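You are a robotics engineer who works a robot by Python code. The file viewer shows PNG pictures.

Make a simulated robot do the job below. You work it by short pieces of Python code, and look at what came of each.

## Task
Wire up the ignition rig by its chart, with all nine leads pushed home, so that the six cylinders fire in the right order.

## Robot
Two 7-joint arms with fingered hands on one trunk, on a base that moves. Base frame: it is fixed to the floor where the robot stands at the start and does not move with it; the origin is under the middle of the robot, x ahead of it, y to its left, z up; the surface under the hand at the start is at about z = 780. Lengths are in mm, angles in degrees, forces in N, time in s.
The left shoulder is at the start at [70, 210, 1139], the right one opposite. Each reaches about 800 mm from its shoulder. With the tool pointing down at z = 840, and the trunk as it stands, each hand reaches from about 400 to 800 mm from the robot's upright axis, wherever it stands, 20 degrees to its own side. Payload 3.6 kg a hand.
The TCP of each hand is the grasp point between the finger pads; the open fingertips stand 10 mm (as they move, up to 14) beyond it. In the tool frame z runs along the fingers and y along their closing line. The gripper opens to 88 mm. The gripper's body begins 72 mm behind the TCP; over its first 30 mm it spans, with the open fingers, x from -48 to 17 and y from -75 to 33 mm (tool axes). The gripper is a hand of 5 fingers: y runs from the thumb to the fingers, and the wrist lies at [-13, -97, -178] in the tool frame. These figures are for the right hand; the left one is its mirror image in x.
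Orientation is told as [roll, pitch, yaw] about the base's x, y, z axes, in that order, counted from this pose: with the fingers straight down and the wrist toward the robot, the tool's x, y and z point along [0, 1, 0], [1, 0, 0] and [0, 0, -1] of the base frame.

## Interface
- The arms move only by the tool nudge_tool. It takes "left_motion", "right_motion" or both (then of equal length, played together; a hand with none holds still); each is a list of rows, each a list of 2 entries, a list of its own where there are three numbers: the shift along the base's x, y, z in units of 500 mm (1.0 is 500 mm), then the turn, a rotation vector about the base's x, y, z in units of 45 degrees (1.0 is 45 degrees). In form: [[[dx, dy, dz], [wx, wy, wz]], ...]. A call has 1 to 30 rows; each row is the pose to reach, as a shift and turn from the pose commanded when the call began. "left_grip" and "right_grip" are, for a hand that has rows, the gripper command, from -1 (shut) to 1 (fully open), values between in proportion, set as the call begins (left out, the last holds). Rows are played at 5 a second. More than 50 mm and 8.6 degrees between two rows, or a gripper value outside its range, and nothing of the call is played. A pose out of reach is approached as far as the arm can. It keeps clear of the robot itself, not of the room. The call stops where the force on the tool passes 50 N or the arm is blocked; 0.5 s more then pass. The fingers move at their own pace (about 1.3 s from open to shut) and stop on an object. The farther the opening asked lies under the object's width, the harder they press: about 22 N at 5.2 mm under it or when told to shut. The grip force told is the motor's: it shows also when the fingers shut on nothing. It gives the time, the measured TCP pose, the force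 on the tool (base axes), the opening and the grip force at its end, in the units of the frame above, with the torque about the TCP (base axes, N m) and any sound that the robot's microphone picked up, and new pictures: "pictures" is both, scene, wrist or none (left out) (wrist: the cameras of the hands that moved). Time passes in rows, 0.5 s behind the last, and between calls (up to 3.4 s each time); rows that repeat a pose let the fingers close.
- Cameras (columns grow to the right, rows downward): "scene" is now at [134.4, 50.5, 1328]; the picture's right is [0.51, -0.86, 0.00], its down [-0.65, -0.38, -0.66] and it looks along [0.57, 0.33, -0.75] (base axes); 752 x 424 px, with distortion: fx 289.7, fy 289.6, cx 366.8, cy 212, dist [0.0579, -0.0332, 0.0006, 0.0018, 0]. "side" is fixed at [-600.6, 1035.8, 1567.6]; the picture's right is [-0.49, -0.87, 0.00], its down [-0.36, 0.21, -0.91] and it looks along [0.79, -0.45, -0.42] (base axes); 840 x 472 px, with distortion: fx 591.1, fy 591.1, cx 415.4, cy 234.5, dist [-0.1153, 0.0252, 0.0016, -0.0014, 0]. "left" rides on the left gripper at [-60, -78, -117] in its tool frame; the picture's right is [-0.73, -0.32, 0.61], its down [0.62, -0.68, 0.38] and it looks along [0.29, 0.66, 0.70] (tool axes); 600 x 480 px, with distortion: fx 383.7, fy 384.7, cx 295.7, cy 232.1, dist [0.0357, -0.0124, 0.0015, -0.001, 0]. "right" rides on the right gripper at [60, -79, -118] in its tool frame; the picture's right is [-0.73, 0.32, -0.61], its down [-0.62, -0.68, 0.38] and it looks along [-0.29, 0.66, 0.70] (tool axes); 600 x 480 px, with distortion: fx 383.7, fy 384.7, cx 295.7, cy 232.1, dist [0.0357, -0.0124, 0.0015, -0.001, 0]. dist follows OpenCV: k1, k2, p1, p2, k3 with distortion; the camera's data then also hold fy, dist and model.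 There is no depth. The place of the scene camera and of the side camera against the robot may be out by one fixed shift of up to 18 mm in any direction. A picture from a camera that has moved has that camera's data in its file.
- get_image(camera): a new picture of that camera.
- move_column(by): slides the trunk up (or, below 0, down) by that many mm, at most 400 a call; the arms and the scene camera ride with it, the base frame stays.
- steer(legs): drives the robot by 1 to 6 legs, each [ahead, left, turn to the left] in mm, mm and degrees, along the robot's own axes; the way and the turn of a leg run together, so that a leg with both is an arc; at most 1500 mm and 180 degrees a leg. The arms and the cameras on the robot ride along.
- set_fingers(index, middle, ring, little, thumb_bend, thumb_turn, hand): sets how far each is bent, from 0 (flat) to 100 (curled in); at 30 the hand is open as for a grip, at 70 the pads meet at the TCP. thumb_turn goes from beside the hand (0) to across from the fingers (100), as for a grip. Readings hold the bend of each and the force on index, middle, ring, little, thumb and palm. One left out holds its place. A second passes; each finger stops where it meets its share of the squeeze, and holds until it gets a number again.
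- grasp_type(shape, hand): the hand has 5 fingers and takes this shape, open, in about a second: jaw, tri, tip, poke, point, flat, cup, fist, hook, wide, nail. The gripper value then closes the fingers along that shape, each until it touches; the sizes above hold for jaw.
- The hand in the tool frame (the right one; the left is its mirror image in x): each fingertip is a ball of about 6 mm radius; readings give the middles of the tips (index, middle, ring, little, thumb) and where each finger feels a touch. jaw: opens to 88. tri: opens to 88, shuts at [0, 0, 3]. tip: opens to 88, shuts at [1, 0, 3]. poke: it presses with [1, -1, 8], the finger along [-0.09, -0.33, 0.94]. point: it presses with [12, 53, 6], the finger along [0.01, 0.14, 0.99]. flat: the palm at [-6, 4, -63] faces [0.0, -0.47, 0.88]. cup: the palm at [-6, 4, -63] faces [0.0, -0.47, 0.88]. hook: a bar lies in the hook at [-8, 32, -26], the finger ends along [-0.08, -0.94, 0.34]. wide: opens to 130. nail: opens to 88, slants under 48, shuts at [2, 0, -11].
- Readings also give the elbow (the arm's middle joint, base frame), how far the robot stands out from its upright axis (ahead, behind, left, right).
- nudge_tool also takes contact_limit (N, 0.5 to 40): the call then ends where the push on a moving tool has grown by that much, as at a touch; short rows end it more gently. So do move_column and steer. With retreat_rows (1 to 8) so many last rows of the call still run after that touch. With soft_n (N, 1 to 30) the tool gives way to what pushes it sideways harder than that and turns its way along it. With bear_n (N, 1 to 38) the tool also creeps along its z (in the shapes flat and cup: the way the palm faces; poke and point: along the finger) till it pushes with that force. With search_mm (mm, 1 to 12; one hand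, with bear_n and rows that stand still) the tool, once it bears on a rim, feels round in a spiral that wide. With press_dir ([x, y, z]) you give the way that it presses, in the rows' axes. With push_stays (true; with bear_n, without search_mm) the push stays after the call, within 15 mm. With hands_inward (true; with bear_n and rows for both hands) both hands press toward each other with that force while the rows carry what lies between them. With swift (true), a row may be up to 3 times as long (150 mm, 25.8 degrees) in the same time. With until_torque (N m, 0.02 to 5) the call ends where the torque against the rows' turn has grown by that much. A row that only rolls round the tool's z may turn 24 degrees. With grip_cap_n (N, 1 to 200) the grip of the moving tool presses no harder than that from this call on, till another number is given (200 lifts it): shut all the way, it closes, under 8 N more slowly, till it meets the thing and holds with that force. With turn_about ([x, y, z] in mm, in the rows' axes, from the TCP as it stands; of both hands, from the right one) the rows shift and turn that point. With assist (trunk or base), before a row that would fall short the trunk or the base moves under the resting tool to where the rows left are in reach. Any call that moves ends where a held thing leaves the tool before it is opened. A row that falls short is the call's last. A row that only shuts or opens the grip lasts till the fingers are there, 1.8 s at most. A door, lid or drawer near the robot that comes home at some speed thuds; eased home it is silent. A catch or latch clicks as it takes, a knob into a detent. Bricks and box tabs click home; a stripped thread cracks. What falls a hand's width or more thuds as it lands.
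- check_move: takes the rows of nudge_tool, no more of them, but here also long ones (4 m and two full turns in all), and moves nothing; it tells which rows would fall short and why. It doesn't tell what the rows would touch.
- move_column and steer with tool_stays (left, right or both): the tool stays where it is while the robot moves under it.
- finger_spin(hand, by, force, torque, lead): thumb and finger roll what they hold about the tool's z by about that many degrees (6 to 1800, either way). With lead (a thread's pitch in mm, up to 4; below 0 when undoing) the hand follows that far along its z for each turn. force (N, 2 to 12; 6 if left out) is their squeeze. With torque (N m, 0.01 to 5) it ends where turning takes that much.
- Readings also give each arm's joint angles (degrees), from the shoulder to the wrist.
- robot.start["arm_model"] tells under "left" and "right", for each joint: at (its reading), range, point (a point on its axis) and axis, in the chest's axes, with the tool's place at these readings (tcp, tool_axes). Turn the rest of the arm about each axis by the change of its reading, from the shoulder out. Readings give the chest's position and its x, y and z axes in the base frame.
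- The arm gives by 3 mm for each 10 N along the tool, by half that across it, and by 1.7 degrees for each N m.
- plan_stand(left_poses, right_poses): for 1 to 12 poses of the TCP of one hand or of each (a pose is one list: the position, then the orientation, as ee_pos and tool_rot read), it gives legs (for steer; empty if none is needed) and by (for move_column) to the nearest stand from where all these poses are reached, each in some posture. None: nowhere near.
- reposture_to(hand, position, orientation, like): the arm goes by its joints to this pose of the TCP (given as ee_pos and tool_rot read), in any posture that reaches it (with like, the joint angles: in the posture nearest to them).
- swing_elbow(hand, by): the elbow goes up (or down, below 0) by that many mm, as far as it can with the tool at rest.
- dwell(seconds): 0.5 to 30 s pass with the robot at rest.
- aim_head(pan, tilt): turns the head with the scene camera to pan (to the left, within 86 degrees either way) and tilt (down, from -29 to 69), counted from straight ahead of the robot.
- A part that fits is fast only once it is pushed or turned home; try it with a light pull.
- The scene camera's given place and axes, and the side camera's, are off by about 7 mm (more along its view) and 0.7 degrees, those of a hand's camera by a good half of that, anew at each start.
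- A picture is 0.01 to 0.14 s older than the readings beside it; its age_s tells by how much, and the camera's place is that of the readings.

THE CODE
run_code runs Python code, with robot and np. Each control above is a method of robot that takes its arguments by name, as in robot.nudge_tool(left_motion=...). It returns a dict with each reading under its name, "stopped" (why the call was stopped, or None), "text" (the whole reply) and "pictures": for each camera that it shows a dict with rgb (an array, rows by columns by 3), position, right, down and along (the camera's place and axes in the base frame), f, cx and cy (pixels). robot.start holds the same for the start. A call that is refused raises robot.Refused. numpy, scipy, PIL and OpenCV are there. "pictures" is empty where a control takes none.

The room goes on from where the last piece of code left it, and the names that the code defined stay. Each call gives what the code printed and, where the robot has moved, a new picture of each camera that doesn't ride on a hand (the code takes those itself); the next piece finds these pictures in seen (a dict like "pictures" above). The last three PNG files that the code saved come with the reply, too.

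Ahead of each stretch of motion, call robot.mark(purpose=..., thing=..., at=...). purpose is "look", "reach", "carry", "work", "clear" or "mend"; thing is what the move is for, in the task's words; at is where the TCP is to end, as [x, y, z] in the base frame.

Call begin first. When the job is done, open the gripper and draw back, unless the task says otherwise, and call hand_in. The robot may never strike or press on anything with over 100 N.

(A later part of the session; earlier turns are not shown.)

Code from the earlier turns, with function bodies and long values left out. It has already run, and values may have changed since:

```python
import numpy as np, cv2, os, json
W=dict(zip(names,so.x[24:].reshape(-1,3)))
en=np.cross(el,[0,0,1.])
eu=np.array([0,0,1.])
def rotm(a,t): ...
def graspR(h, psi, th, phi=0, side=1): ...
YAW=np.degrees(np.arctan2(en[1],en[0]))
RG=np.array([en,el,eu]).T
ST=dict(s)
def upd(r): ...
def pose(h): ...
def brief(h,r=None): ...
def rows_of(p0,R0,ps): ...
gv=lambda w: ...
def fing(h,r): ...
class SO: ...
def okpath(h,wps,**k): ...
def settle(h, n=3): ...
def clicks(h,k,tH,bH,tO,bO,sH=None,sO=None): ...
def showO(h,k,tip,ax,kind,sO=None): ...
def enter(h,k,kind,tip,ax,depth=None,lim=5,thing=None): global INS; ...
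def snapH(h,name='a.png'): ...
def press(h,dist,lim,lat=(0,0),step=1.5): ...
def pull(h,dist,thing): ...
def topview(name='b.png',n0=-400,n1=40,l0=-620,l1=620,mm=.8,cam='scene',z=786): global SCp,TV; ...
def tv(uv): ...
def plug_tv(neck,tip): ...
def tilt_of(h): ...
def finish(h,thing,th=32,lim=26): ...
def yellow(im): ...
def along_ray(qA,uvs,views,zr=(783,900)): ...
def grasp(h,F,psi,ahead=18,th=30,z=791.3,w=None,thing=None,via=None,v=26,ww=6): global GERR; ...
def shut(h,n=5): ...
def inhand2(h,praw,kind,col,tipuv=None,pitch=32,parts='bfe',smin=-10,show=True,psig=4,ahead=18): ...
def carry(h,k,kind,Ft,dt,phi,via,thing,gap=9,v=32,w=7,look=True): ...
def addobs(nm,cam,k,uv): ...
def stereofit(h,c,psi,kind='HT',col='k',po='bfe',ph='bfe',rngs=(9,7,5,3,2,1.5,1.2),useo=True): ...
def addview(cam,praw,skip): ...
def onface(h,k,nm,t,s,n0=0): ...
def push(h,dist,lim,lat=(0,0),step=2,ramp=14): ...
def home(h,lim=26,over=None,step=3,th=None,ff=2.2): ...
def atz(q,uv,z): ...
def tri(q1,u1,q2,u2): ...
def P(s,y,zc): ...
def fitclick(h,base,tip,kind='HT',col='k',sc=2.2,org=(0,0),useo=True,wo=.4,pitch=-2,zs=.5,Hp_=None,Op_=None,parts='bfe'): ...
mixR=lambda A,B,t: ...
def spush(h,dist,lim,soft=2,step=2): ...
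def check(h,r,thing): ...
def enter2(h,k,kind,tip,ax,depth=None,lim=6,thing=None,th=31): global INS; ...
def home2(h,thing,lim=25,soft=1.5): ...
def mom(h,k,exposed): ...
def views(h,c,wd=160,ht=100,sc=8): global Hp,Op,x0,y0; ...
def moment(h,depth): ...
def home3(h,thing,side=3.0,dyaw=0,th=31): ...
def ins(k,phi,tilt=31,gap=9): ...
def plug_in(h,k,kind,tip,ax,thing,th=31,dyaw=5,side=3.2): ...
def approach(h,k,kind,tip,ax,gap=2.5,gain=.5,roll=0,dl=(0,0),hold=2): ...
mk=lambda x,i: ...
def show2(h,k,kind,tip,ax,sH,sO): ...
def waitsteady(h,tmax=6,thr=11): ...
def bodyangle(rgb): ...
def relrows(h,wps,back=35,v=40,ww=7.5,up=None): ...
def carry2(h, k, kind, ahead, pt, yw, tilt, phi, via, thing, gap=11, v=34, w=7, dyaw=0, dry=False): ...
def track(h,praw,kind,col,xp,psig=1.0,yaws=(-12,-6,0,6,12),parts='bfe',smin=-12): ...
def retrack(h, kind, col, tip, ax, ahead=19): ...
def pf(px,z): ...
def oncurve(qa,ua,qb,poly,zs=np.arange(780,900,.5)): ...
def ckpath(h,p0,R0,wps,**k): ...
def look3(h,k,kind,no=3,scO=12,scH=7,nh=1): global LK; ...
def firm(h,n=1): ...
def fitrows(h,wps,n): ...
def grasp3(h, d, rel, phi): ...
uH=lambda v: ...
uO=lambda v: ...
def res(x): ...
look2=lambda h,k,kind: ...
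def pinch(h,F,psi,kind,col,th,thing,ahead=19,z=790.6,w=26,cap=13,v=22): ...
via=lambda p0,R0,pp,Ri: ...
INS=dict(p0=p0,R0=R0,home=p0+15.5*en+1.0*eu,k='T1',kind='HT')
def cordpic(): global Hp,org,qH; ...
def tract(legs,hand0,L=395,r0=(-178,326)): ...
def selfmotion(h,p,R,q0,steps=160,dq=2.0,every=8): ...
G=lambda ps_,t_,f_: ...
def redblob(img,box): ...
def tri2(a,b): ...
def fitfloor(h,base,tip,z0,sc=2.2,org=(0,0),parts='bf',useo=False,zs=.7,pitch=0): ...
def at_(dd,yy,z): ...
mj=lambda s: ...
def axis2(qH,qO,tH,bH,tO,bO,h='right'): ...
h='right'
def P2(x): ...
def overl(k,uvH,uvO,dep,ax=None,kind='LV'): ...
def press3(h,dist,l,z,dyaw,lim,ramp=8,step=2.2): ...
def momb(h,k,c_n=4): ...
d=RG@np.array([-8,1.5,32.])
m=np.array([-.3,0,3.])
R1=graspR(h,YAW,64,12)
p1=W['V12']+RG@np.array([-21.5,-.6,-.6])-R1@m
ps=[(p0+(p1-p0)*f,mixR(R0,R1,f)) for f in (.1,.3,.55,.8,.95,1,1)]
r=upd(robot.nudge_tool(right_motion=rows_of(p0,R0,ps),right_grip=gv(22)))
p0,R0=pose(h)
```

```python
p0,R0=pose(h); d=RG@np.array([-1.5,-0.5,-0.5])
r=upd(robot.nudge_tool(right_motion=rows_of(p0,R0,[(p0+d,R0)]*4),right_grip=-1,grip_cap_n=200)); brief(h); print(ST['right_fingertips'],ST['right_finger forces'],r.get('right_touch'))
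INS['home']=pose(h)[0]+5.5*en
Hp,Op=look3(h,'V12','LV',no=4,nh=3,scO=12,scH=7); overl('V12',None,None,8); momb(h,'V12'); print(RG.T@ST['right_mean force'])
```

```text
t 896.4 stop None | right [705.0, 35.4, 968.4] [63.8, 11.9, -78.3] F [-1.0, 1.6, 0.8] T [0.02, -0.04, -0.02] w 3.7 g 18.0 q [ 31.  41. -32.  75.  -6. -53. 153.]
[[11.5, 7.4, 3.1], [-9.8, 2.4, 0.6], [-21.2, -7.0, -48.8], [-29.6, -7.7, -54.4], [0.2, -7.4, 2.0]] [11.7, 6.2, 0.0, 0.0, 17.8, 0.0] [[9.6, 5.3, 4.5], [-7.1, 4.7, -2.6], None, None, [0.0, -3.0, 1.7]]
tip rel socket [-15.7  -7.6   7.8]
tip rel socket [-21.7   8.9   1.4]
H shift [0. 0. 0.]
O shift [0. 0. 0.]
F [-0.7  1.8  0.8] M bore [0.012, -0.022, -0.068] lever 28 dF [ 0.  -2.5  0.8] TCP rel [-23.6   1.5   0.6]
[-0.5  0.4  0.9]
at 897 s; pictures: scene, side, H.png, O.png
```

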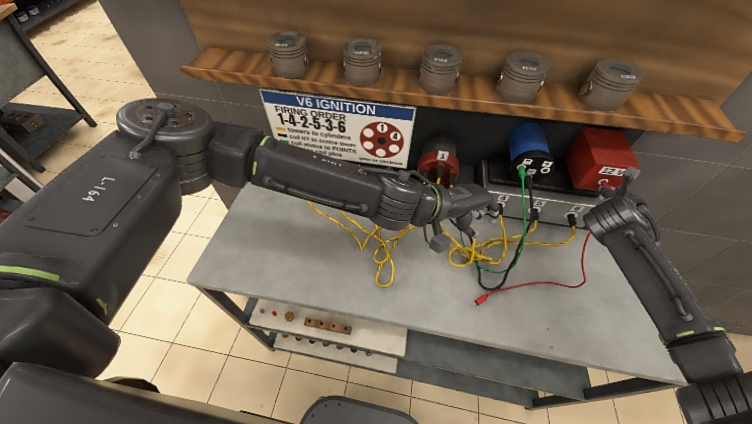

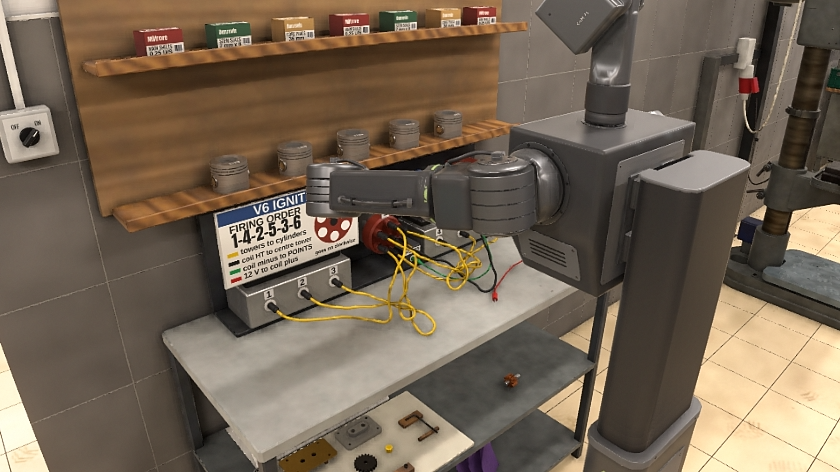

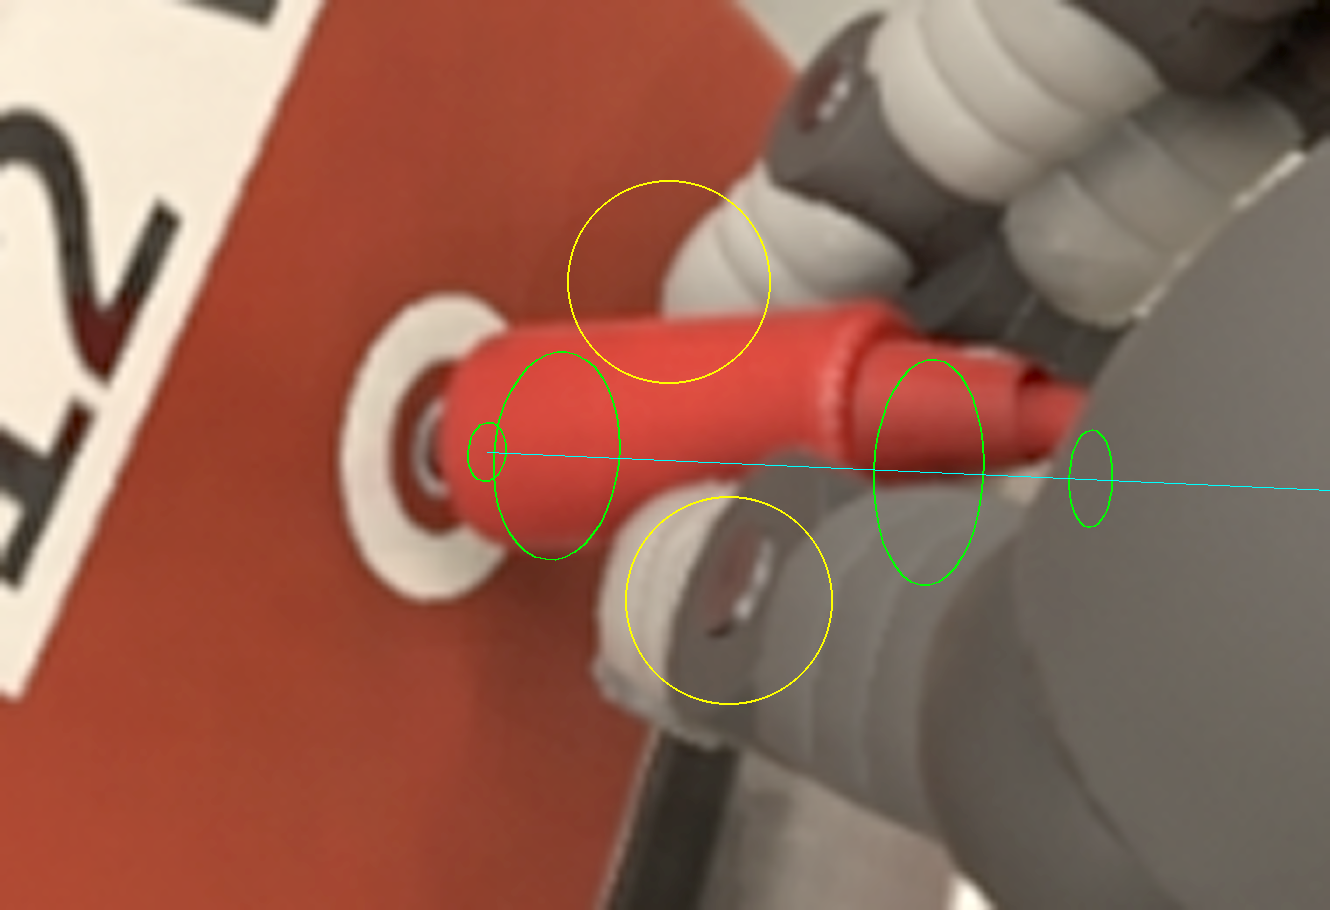

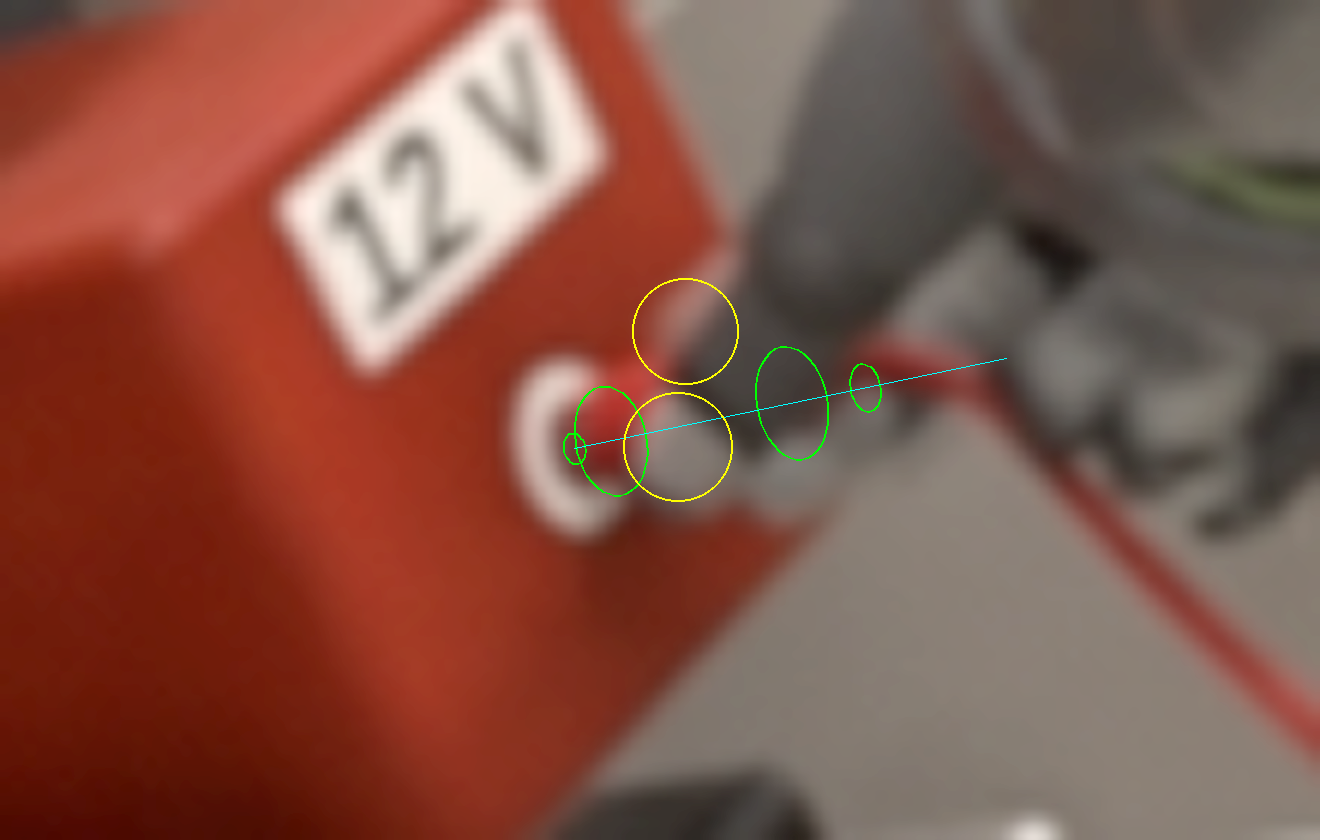

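```python
p0,R0=pose(h); robot.mark(purpose='work',thing='red lead home in the 12 V socket',at=INS['home'].tolist())
wp=[(-.3,1.3,-.7),(0,2.4,-1.3),(1.2,2.7,-1.3),(2.2,2.9,-1.3),(2.2,2.9,-1.3),(2.2,2.9,-1.3)]
r=upd(robot.nudge_tool(right_motion=rows_of(p0,R0,[(p0+RG@np.array(w_,float),R0) for w_ in wp]))); brief(h); print(ST['right_fingertips'],ST['right_finger forces'],r.get('right_touch'))
Hp,Op=look3(h,'V12','LV',no=4,nh=3,scO=12,scH=7); overl('V12',None,None,8); momb(h,'V12'); print(RG.T@ST['right_mean force'])
```

```text
t 898.7 stop None | right [703.9, 35.1, 964.9] [63.8, 11.7, -78.8] F [-4.7, -2.3, 0.7] T [-0.01, 0.0, -0.07] w 0.0 g 22.1 q [ 31.  41. -32.  75.  -8. -53. 153.]
[[7.2, 10.3, 4.8], [-6.8, -2.5, 0.0], [-21.5, -4.1, -54.1], [-31.8, -5.4, -59.5], [0.4, -4.8, 1.9]] [13.8, 0.0, 0.0, 0.1, 24.6, 0.1] [[7.0, 7.4, 4.3], None, None, None, [0.4, -3.6, 1.7]]
tip rel socket [-17.3  -9.6  -0.7]
tip rel socket [-22.8   6.2  -2.4]
H shift [0. 0. 0.]
O shift [0. 0. 0.]
F [-5.1 -1.3  0.7] M bore [-0.013, 0.037, -0.025] lever 29 dF [ 0.  -0.9 -1.3] TCP rel [-24.7   1.4  -2.9]
[-4.5 -0.9 -0.2]
at 899 s; pictures: scene, side, H.png, O.png
```

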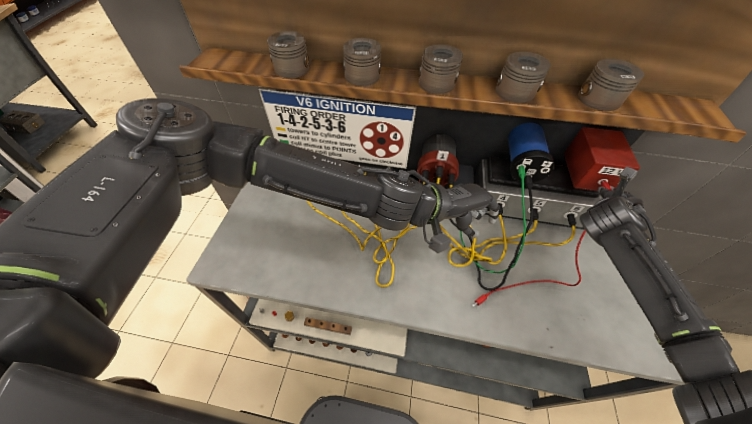

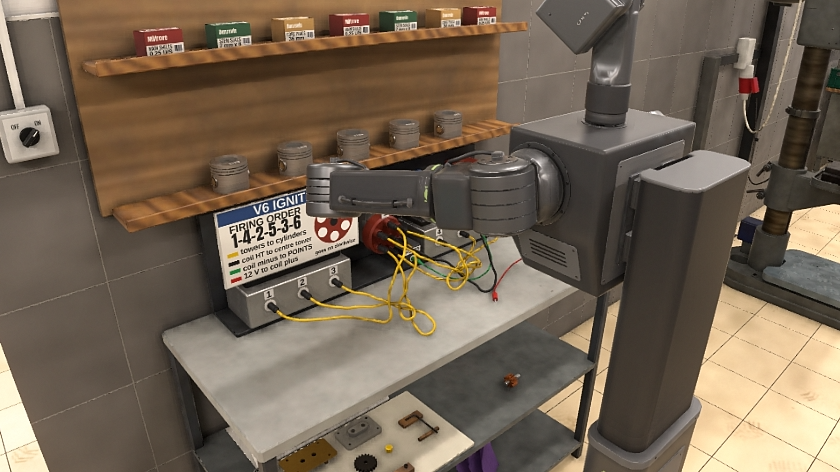

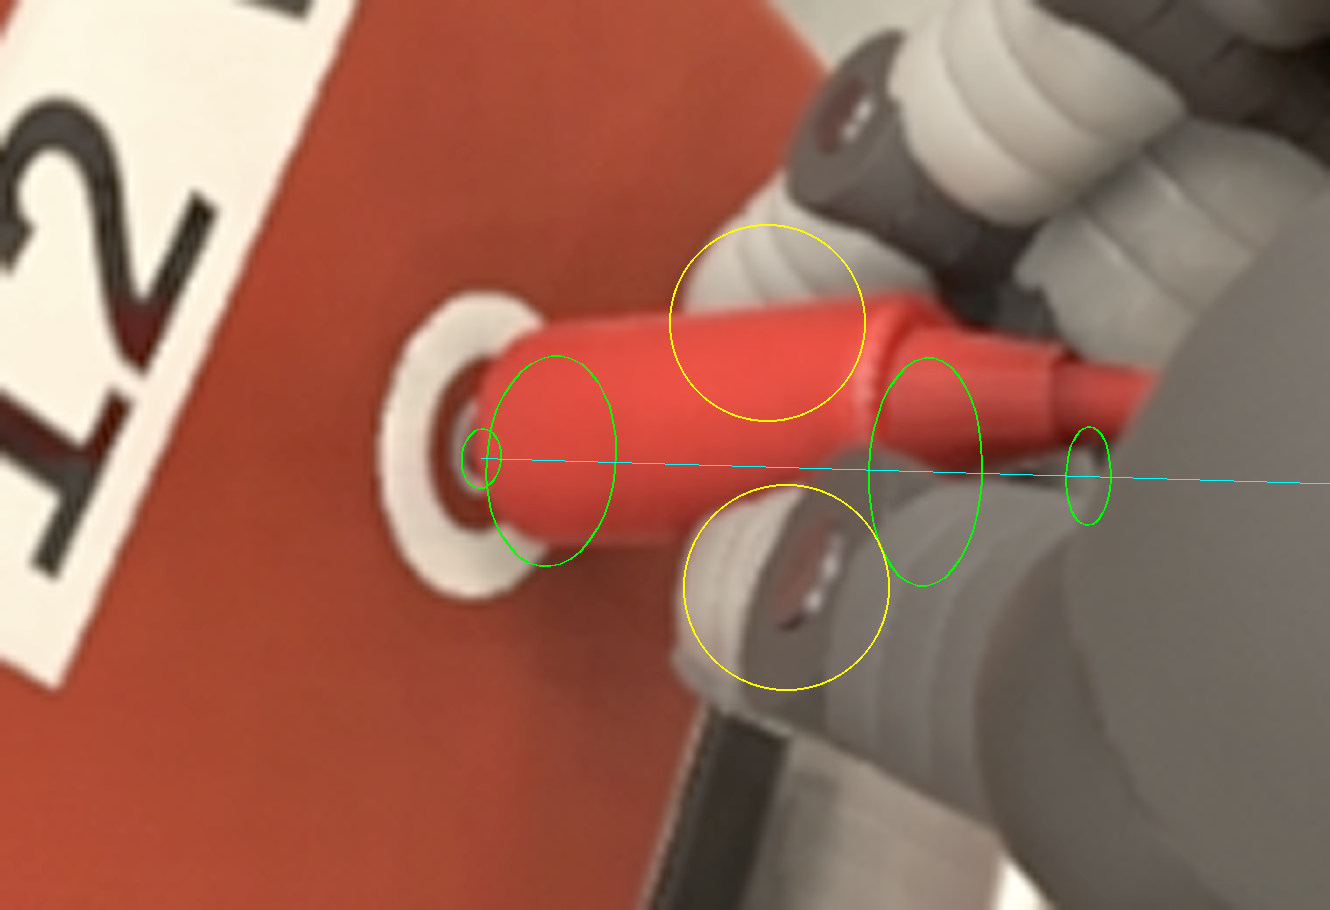

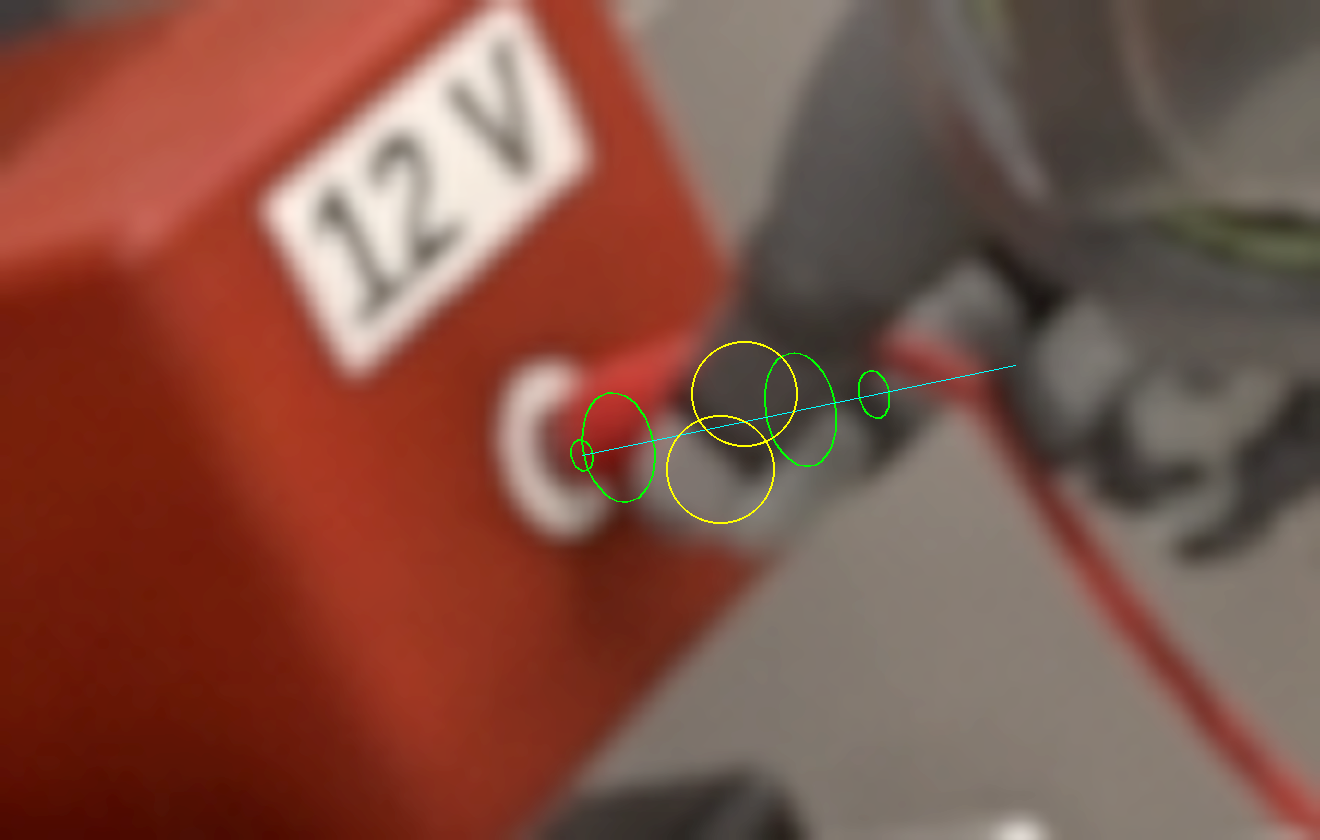

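```python
p0,R0=pose(h); pc=p0+RG@np.array([1.5,0.6,0.8]); m=np.array([3.5,0,2.7])
R1=graspR(h,YAW,56,14); v=R1@np.array([6.6,15.8,0.6]); a=np.arcsin(v@en/np.linalg.norm(v)); R1=rotm(eu,-a)@R1; print(np.degrees(a),RG.T@R1@np.array([6.6,15.8,.6]))
c0=p0+R0@m; c1=W['V12']+RG@np.array([-38.5,-.5,-1.0]); p1=c1-R1@m
ps=[(p0-1.0*en,R0),(p0-1.5*en,R0)]
for f in (.15,.45,.75,.95,1,1):
    R=mixR(R0,R1,f); ps.append((c0+(c1-c0)*f-R@m,R))
rows=rows_of(pc,R0,ps); print(robot.check_move(right_motion=rows)['text'][:100])
robot.mark(purpose='mend',thing='red plug at the 12 V socket: fork it behind the shoulder',at=p1.tolist())
r=upd(robot.nudge_tool(right_motion=rows,right_grip=gv(19))); brief(h); print(ST['right_fingertips'],ST['right_bend'],ST['right_finger forces'])
Hp,Op=look3(h,'V12','LV',no=4,nh=3,scO=12,scH=7); overl('V12',None,None,8)
```

```text
14.148604976151919 [  0.  -17.1   1.2]
every row is in reach
right fingertips at the last pose, as now bent (base frame): [[695.0, 20.0, 96
t 900.5 stop None | right [688.1, 33.1, 966.7] [56.4, 14.0, -92.1] F [1.5, -0.5, -0.2] T [0.0, 0.01, -0.03] w 18.5 g 0.0 q [ 34.  37. -30.  76.  -5. -71. 152.]
[[6.5, 15.6, 2.2], [-6.7, 16.2, 3.4], [-21.4, -6.6, -46.0], [-30.7, -6.9, -52.8], [0.4, -15.6, 2.5]] [61.0, 61.0, 95.0, 96.0, 61.0, 100.0] [0.0, 0.0, 0.0, 0.1, 0.0, 0.1]
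tip rel socket [-39.1 -14.4  -0.8]
tip rel socket [-34.7  17.    1.6]
H shift [0. 0. 0.]
O shift [0. 0. 0.]
at 900 s; pictures: scene, side, H.png, O.png
```

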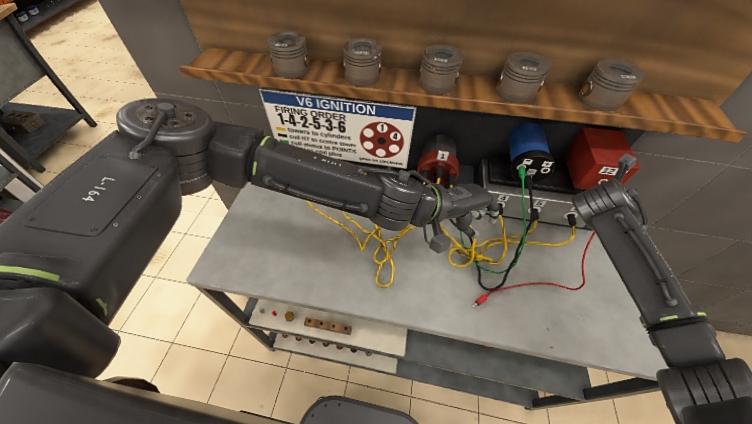

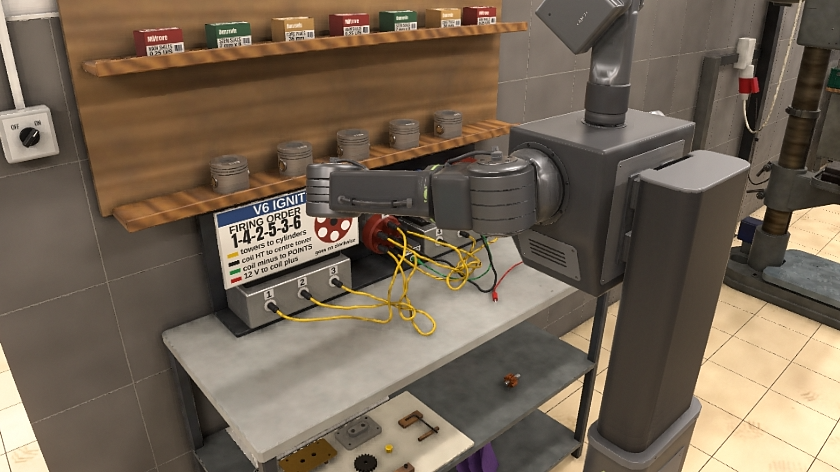

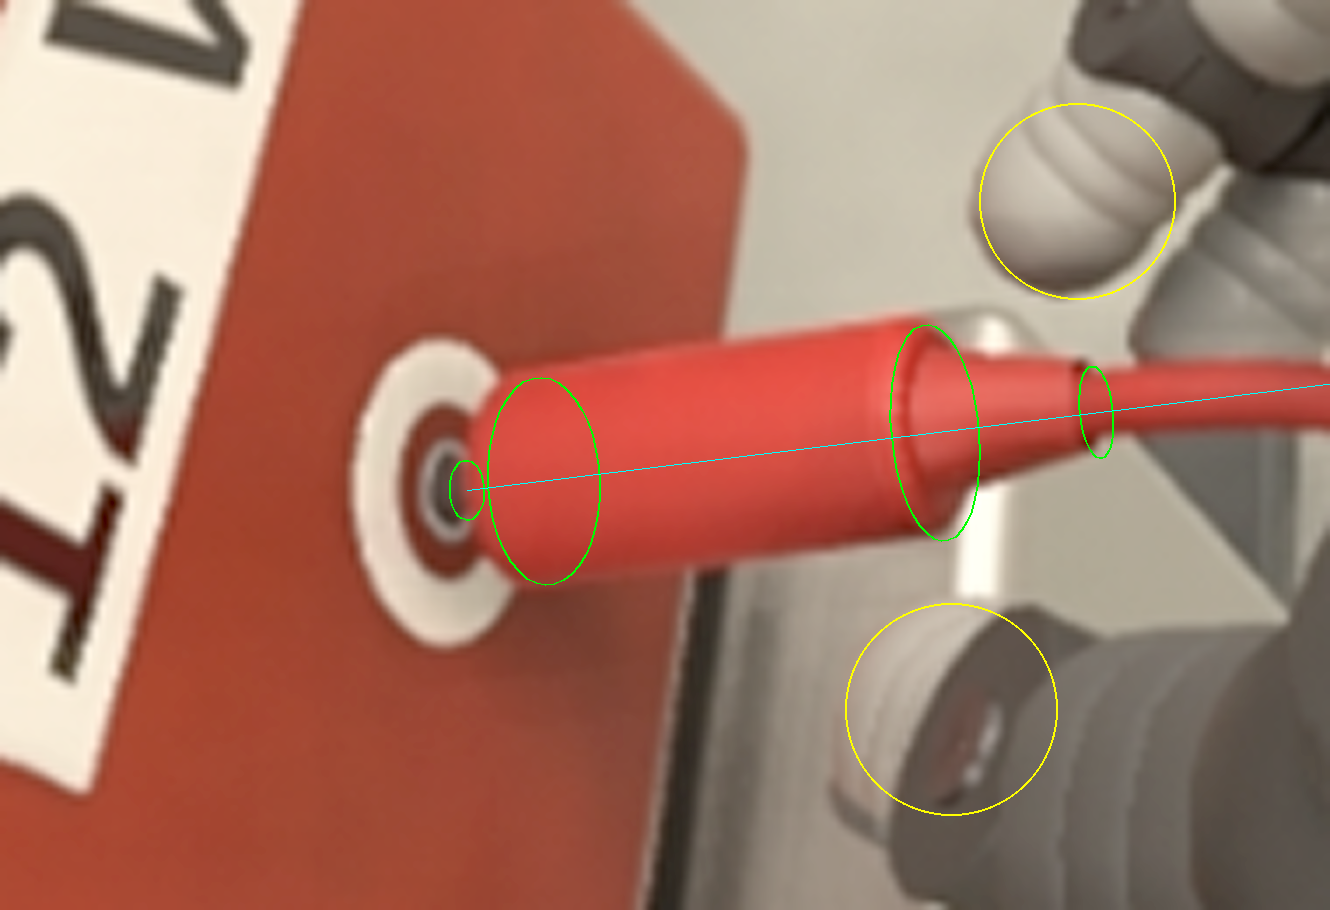

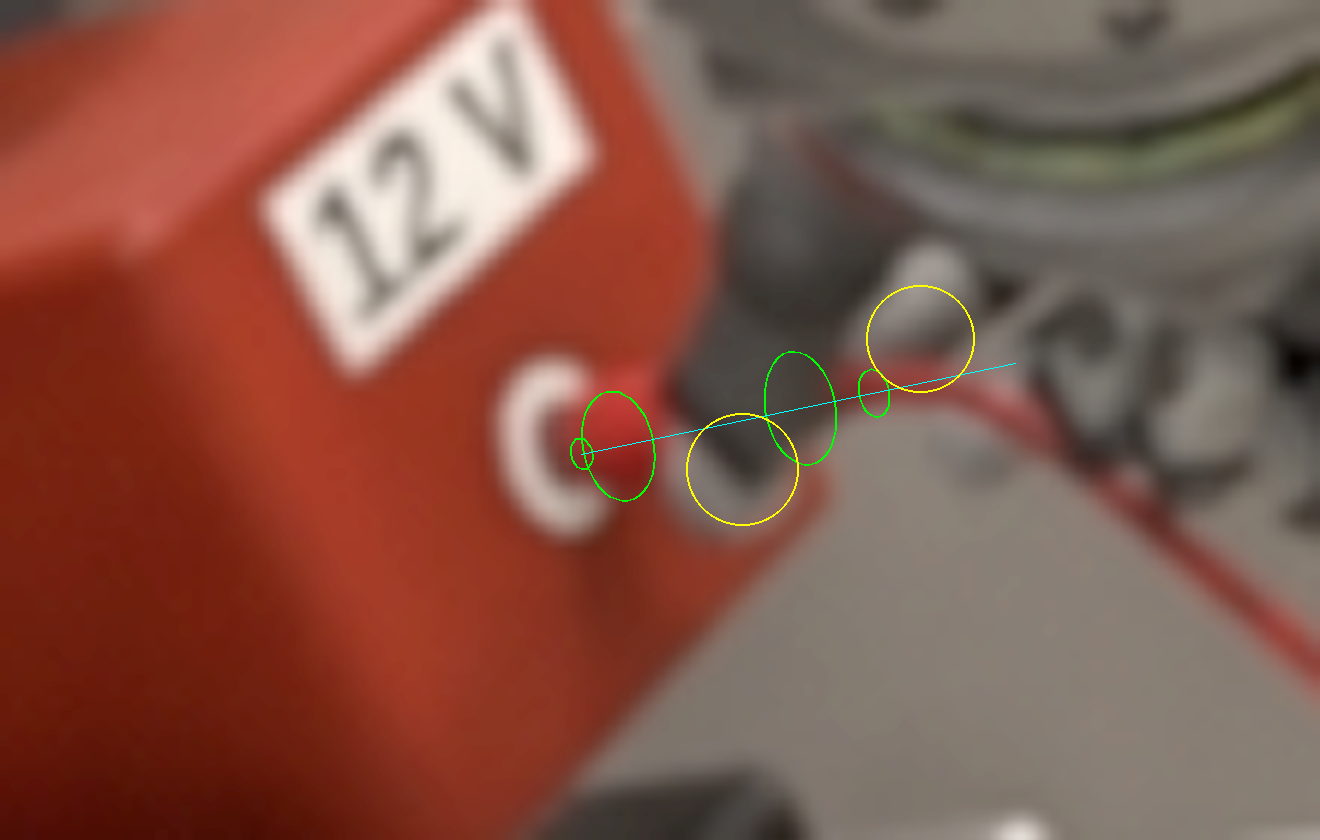

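```python
p0,R0=pose(h); d=RG@np.array([-1.3,-1.7,-0.5])
robot.mark(purpose='reach',thing='red plug at the 12 V socket',at=(p0+d).tolist())
r=upd(robot.nudge_tool(right_motion=rows_of(p0,R0,[(p0+d,R0)]*2)))
r=upd(robot.set_fingers(index=69,thumb_bend=69,hand='right')); brief(h); print(ST['right_fingertips'],ST['right_bend'],ST['right_finger forces'],r.get('right_touch'))
Hp,Op=look3(h,'V12','LV',no=4,nh=3,scO=12,scH=7); overl('V12',None,None,8); momb(h,'V12')
```

```text
t 902.4 stop None | right [686.8, 30.2, 966.4] [56.3, 14.1, -92.1] F [-0.3, -0.4, -0.2] T [-0.02, 0.0, 0.04] w 0.7 g 0.7 q [ 33.  37. -30.  77.  -5. -71. 152.]
[[5.5, 6.8, 2.8], [-6.7, 16.2, 3.4], [-21.4, -6.6, -46.0], [-30.7, -6.9, -52.8], [-0.9, -7.8, 2.4]] [69.0, 61.0, 95.0, 96.0, 67.0, 100.0] [1.2, 0.0, 0.0, 0.1, 0.8, 0.0] [[5.0, 2.2, 4.4], None, None, None, [1.7, -2.7, 2.1]]
tip rel socket [-38.9  -8.4  -0.1]
tip rel socket [-39.1   7.5  -1.5]
H shift [0. 0. 0.]
O shift [0. 0. 0.]
F [-0.4 -0.3 -0.2] M bore [-0.02, -0.005, 0.055] lever 46 dF [0.  1.2 0.1] TCP rel [-42.4   0.   -1.4]
at 902 s; pictures: scene, side, H.png, O.png
```

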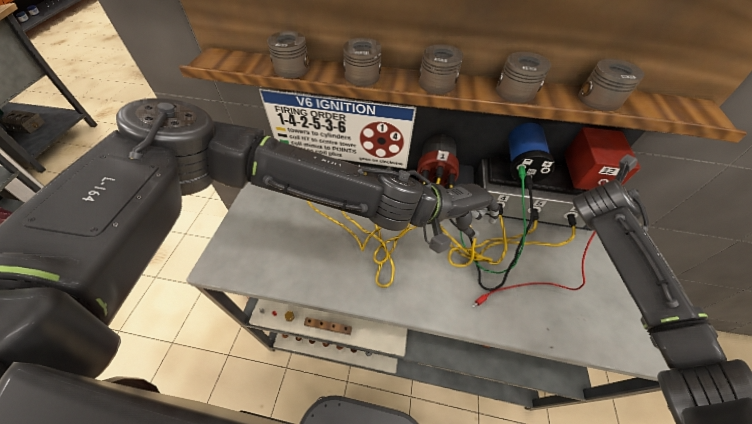

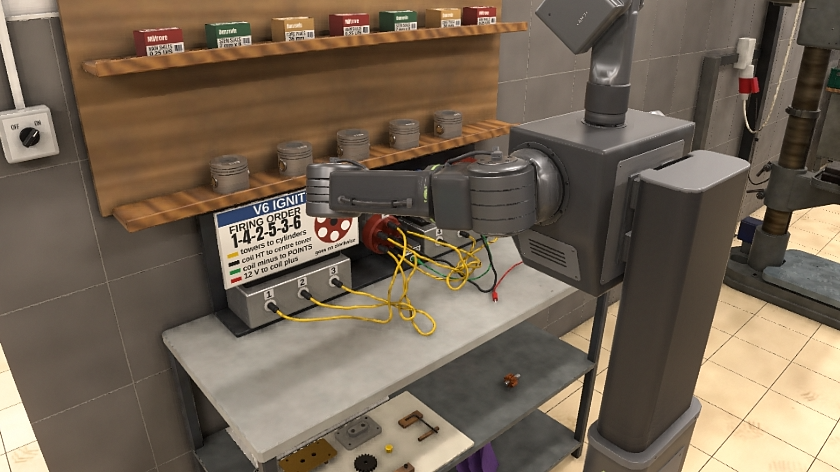

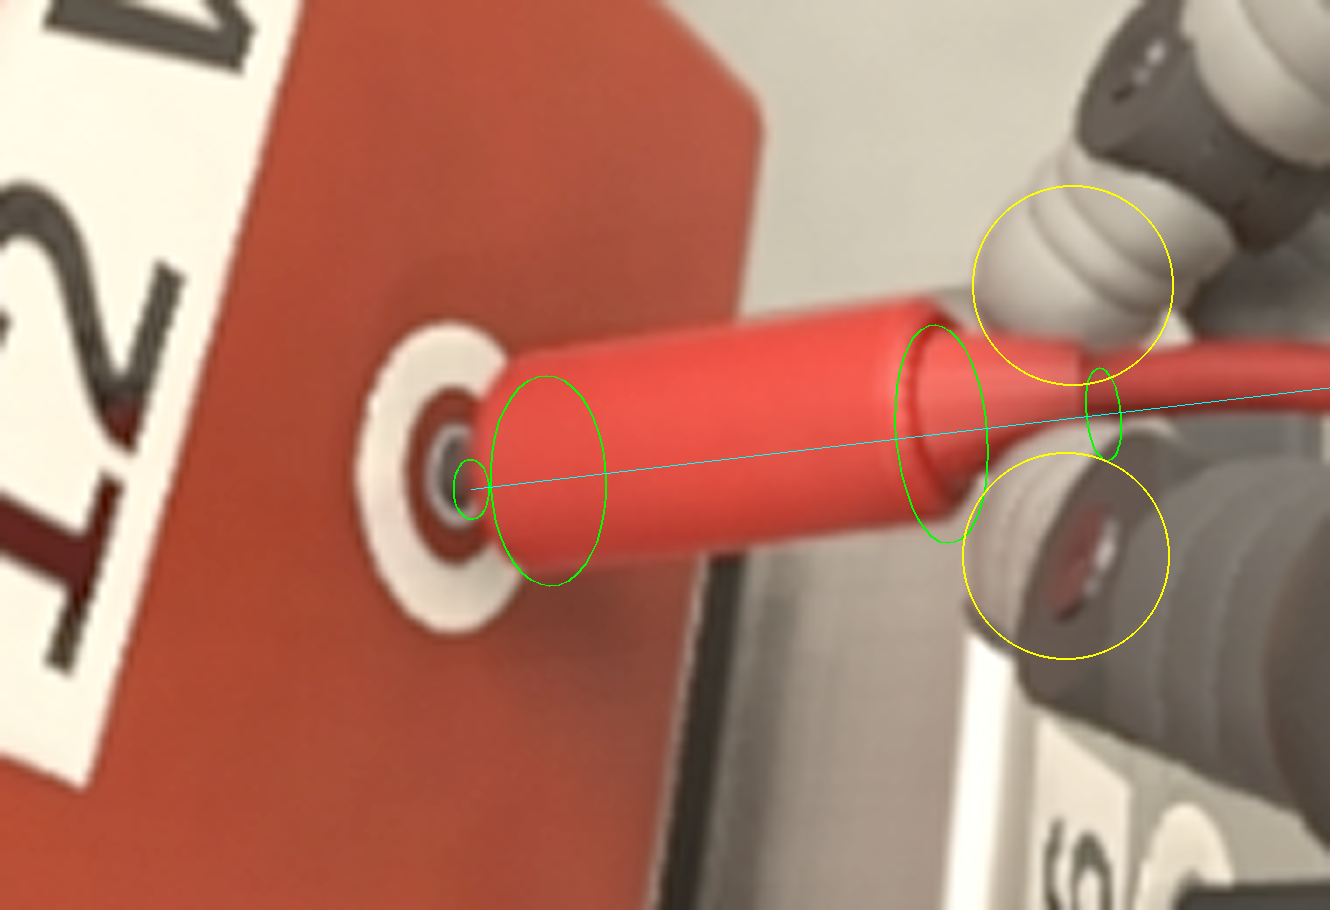

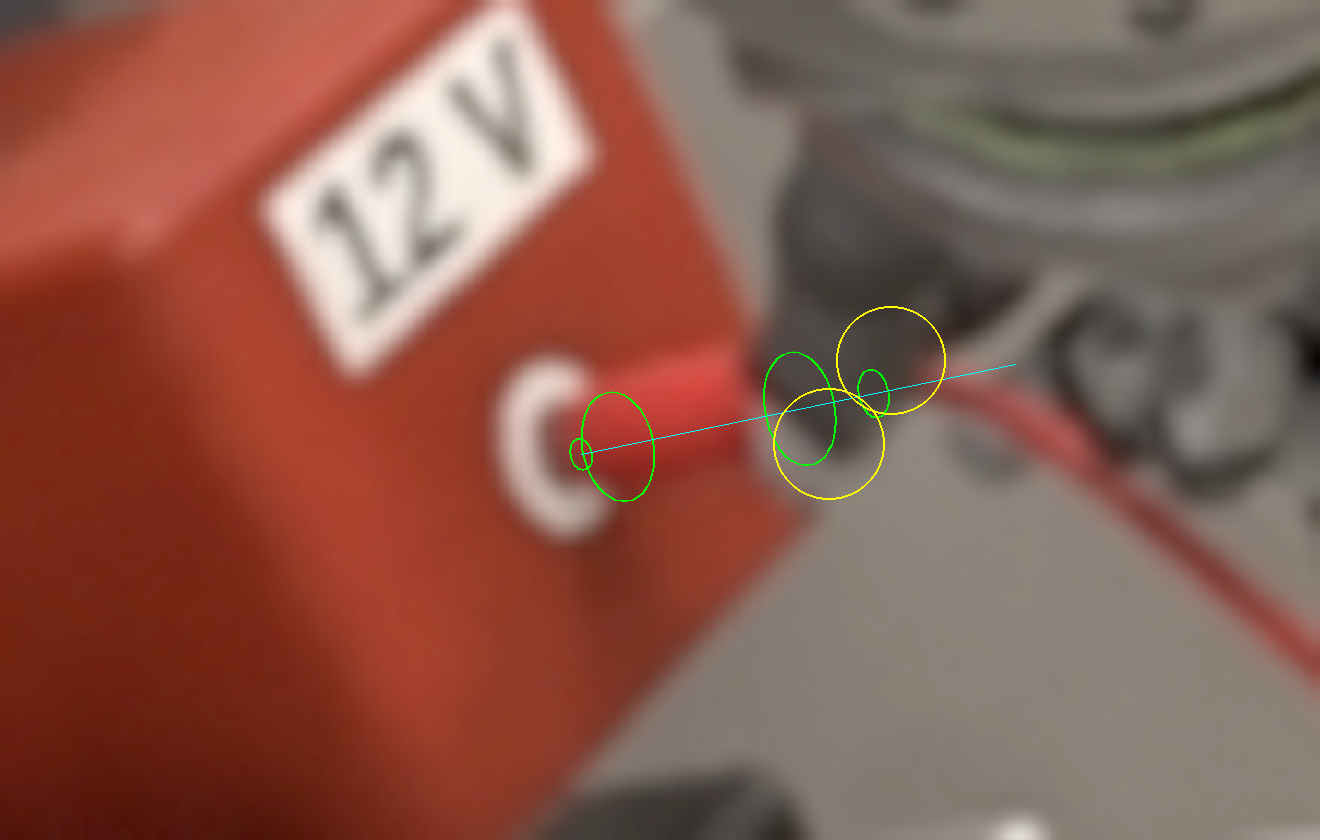

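```python
p0,R0=pose(h); INS['home']=p0+10*en
robot.mark(purpose='work',thing='red lead home in the 12 V socket',at=INS['home'].tolist())
ps=[(p0+RG@np.array([t,0.05*t,-0.03*t]),R0) for t in (2,4,6,8,8,8)]
r=upd(robot.nudge_tool(right_motion=rows_of(p0,R0,ps),contact_limit=16)); brief(h); print(ST['right_fingertips'],ST['right_bend'],ST['right_finger forces'],r.get('right_touch'),r.get('heard'))
Hp,Op=look3(h,'V12','LV',no=4,nh=3,scO=12,scH=7); overl('V12',None,None,8); momb(h,'V12')
```

```text
t 904.3 stop None | right [693.9, 32.6, 966.0] [56.2, 14.1, -92.2] F [-0.9, 0.1, 0.3] T [-0.01, 0.02, -0.01] w 4.9 g 3.2 q [ 35.  36. -30.  74.  -6. -70. 152.]
[[4.9, 8.8, 4.5], [-6.7, 16.2, 3.4], [-21.4, -6.6, -46.0], [-30.7, -6.9, -52.8], [0.3, -10.6, 3.3]] [65.0, 61.0, 95.0, 96.0, 68.0, 100.0] [2.3, 0.0, 0.0, 0.1, 3.5, 0.0] [[5.7, 4.9, 3.0], None, None, None, [2.6, -6.2, 2.9]] None
tip rel socket [-30.8  -9.3  -2.4]
tip rel socket [-29.6  10.6  -0.8]
H shift [0. 0. 0.]
O shift [0. 0. 0.]
F [-0.9  0.3  0.3] M bore [-0.005, 0.035, -0.02] lever 39 dF [ 0.  -0.5 -0.9] TCP rel [-35.    0.9  -1.8]
at 904 s; pictures: scene, side, H.png, O.png
```

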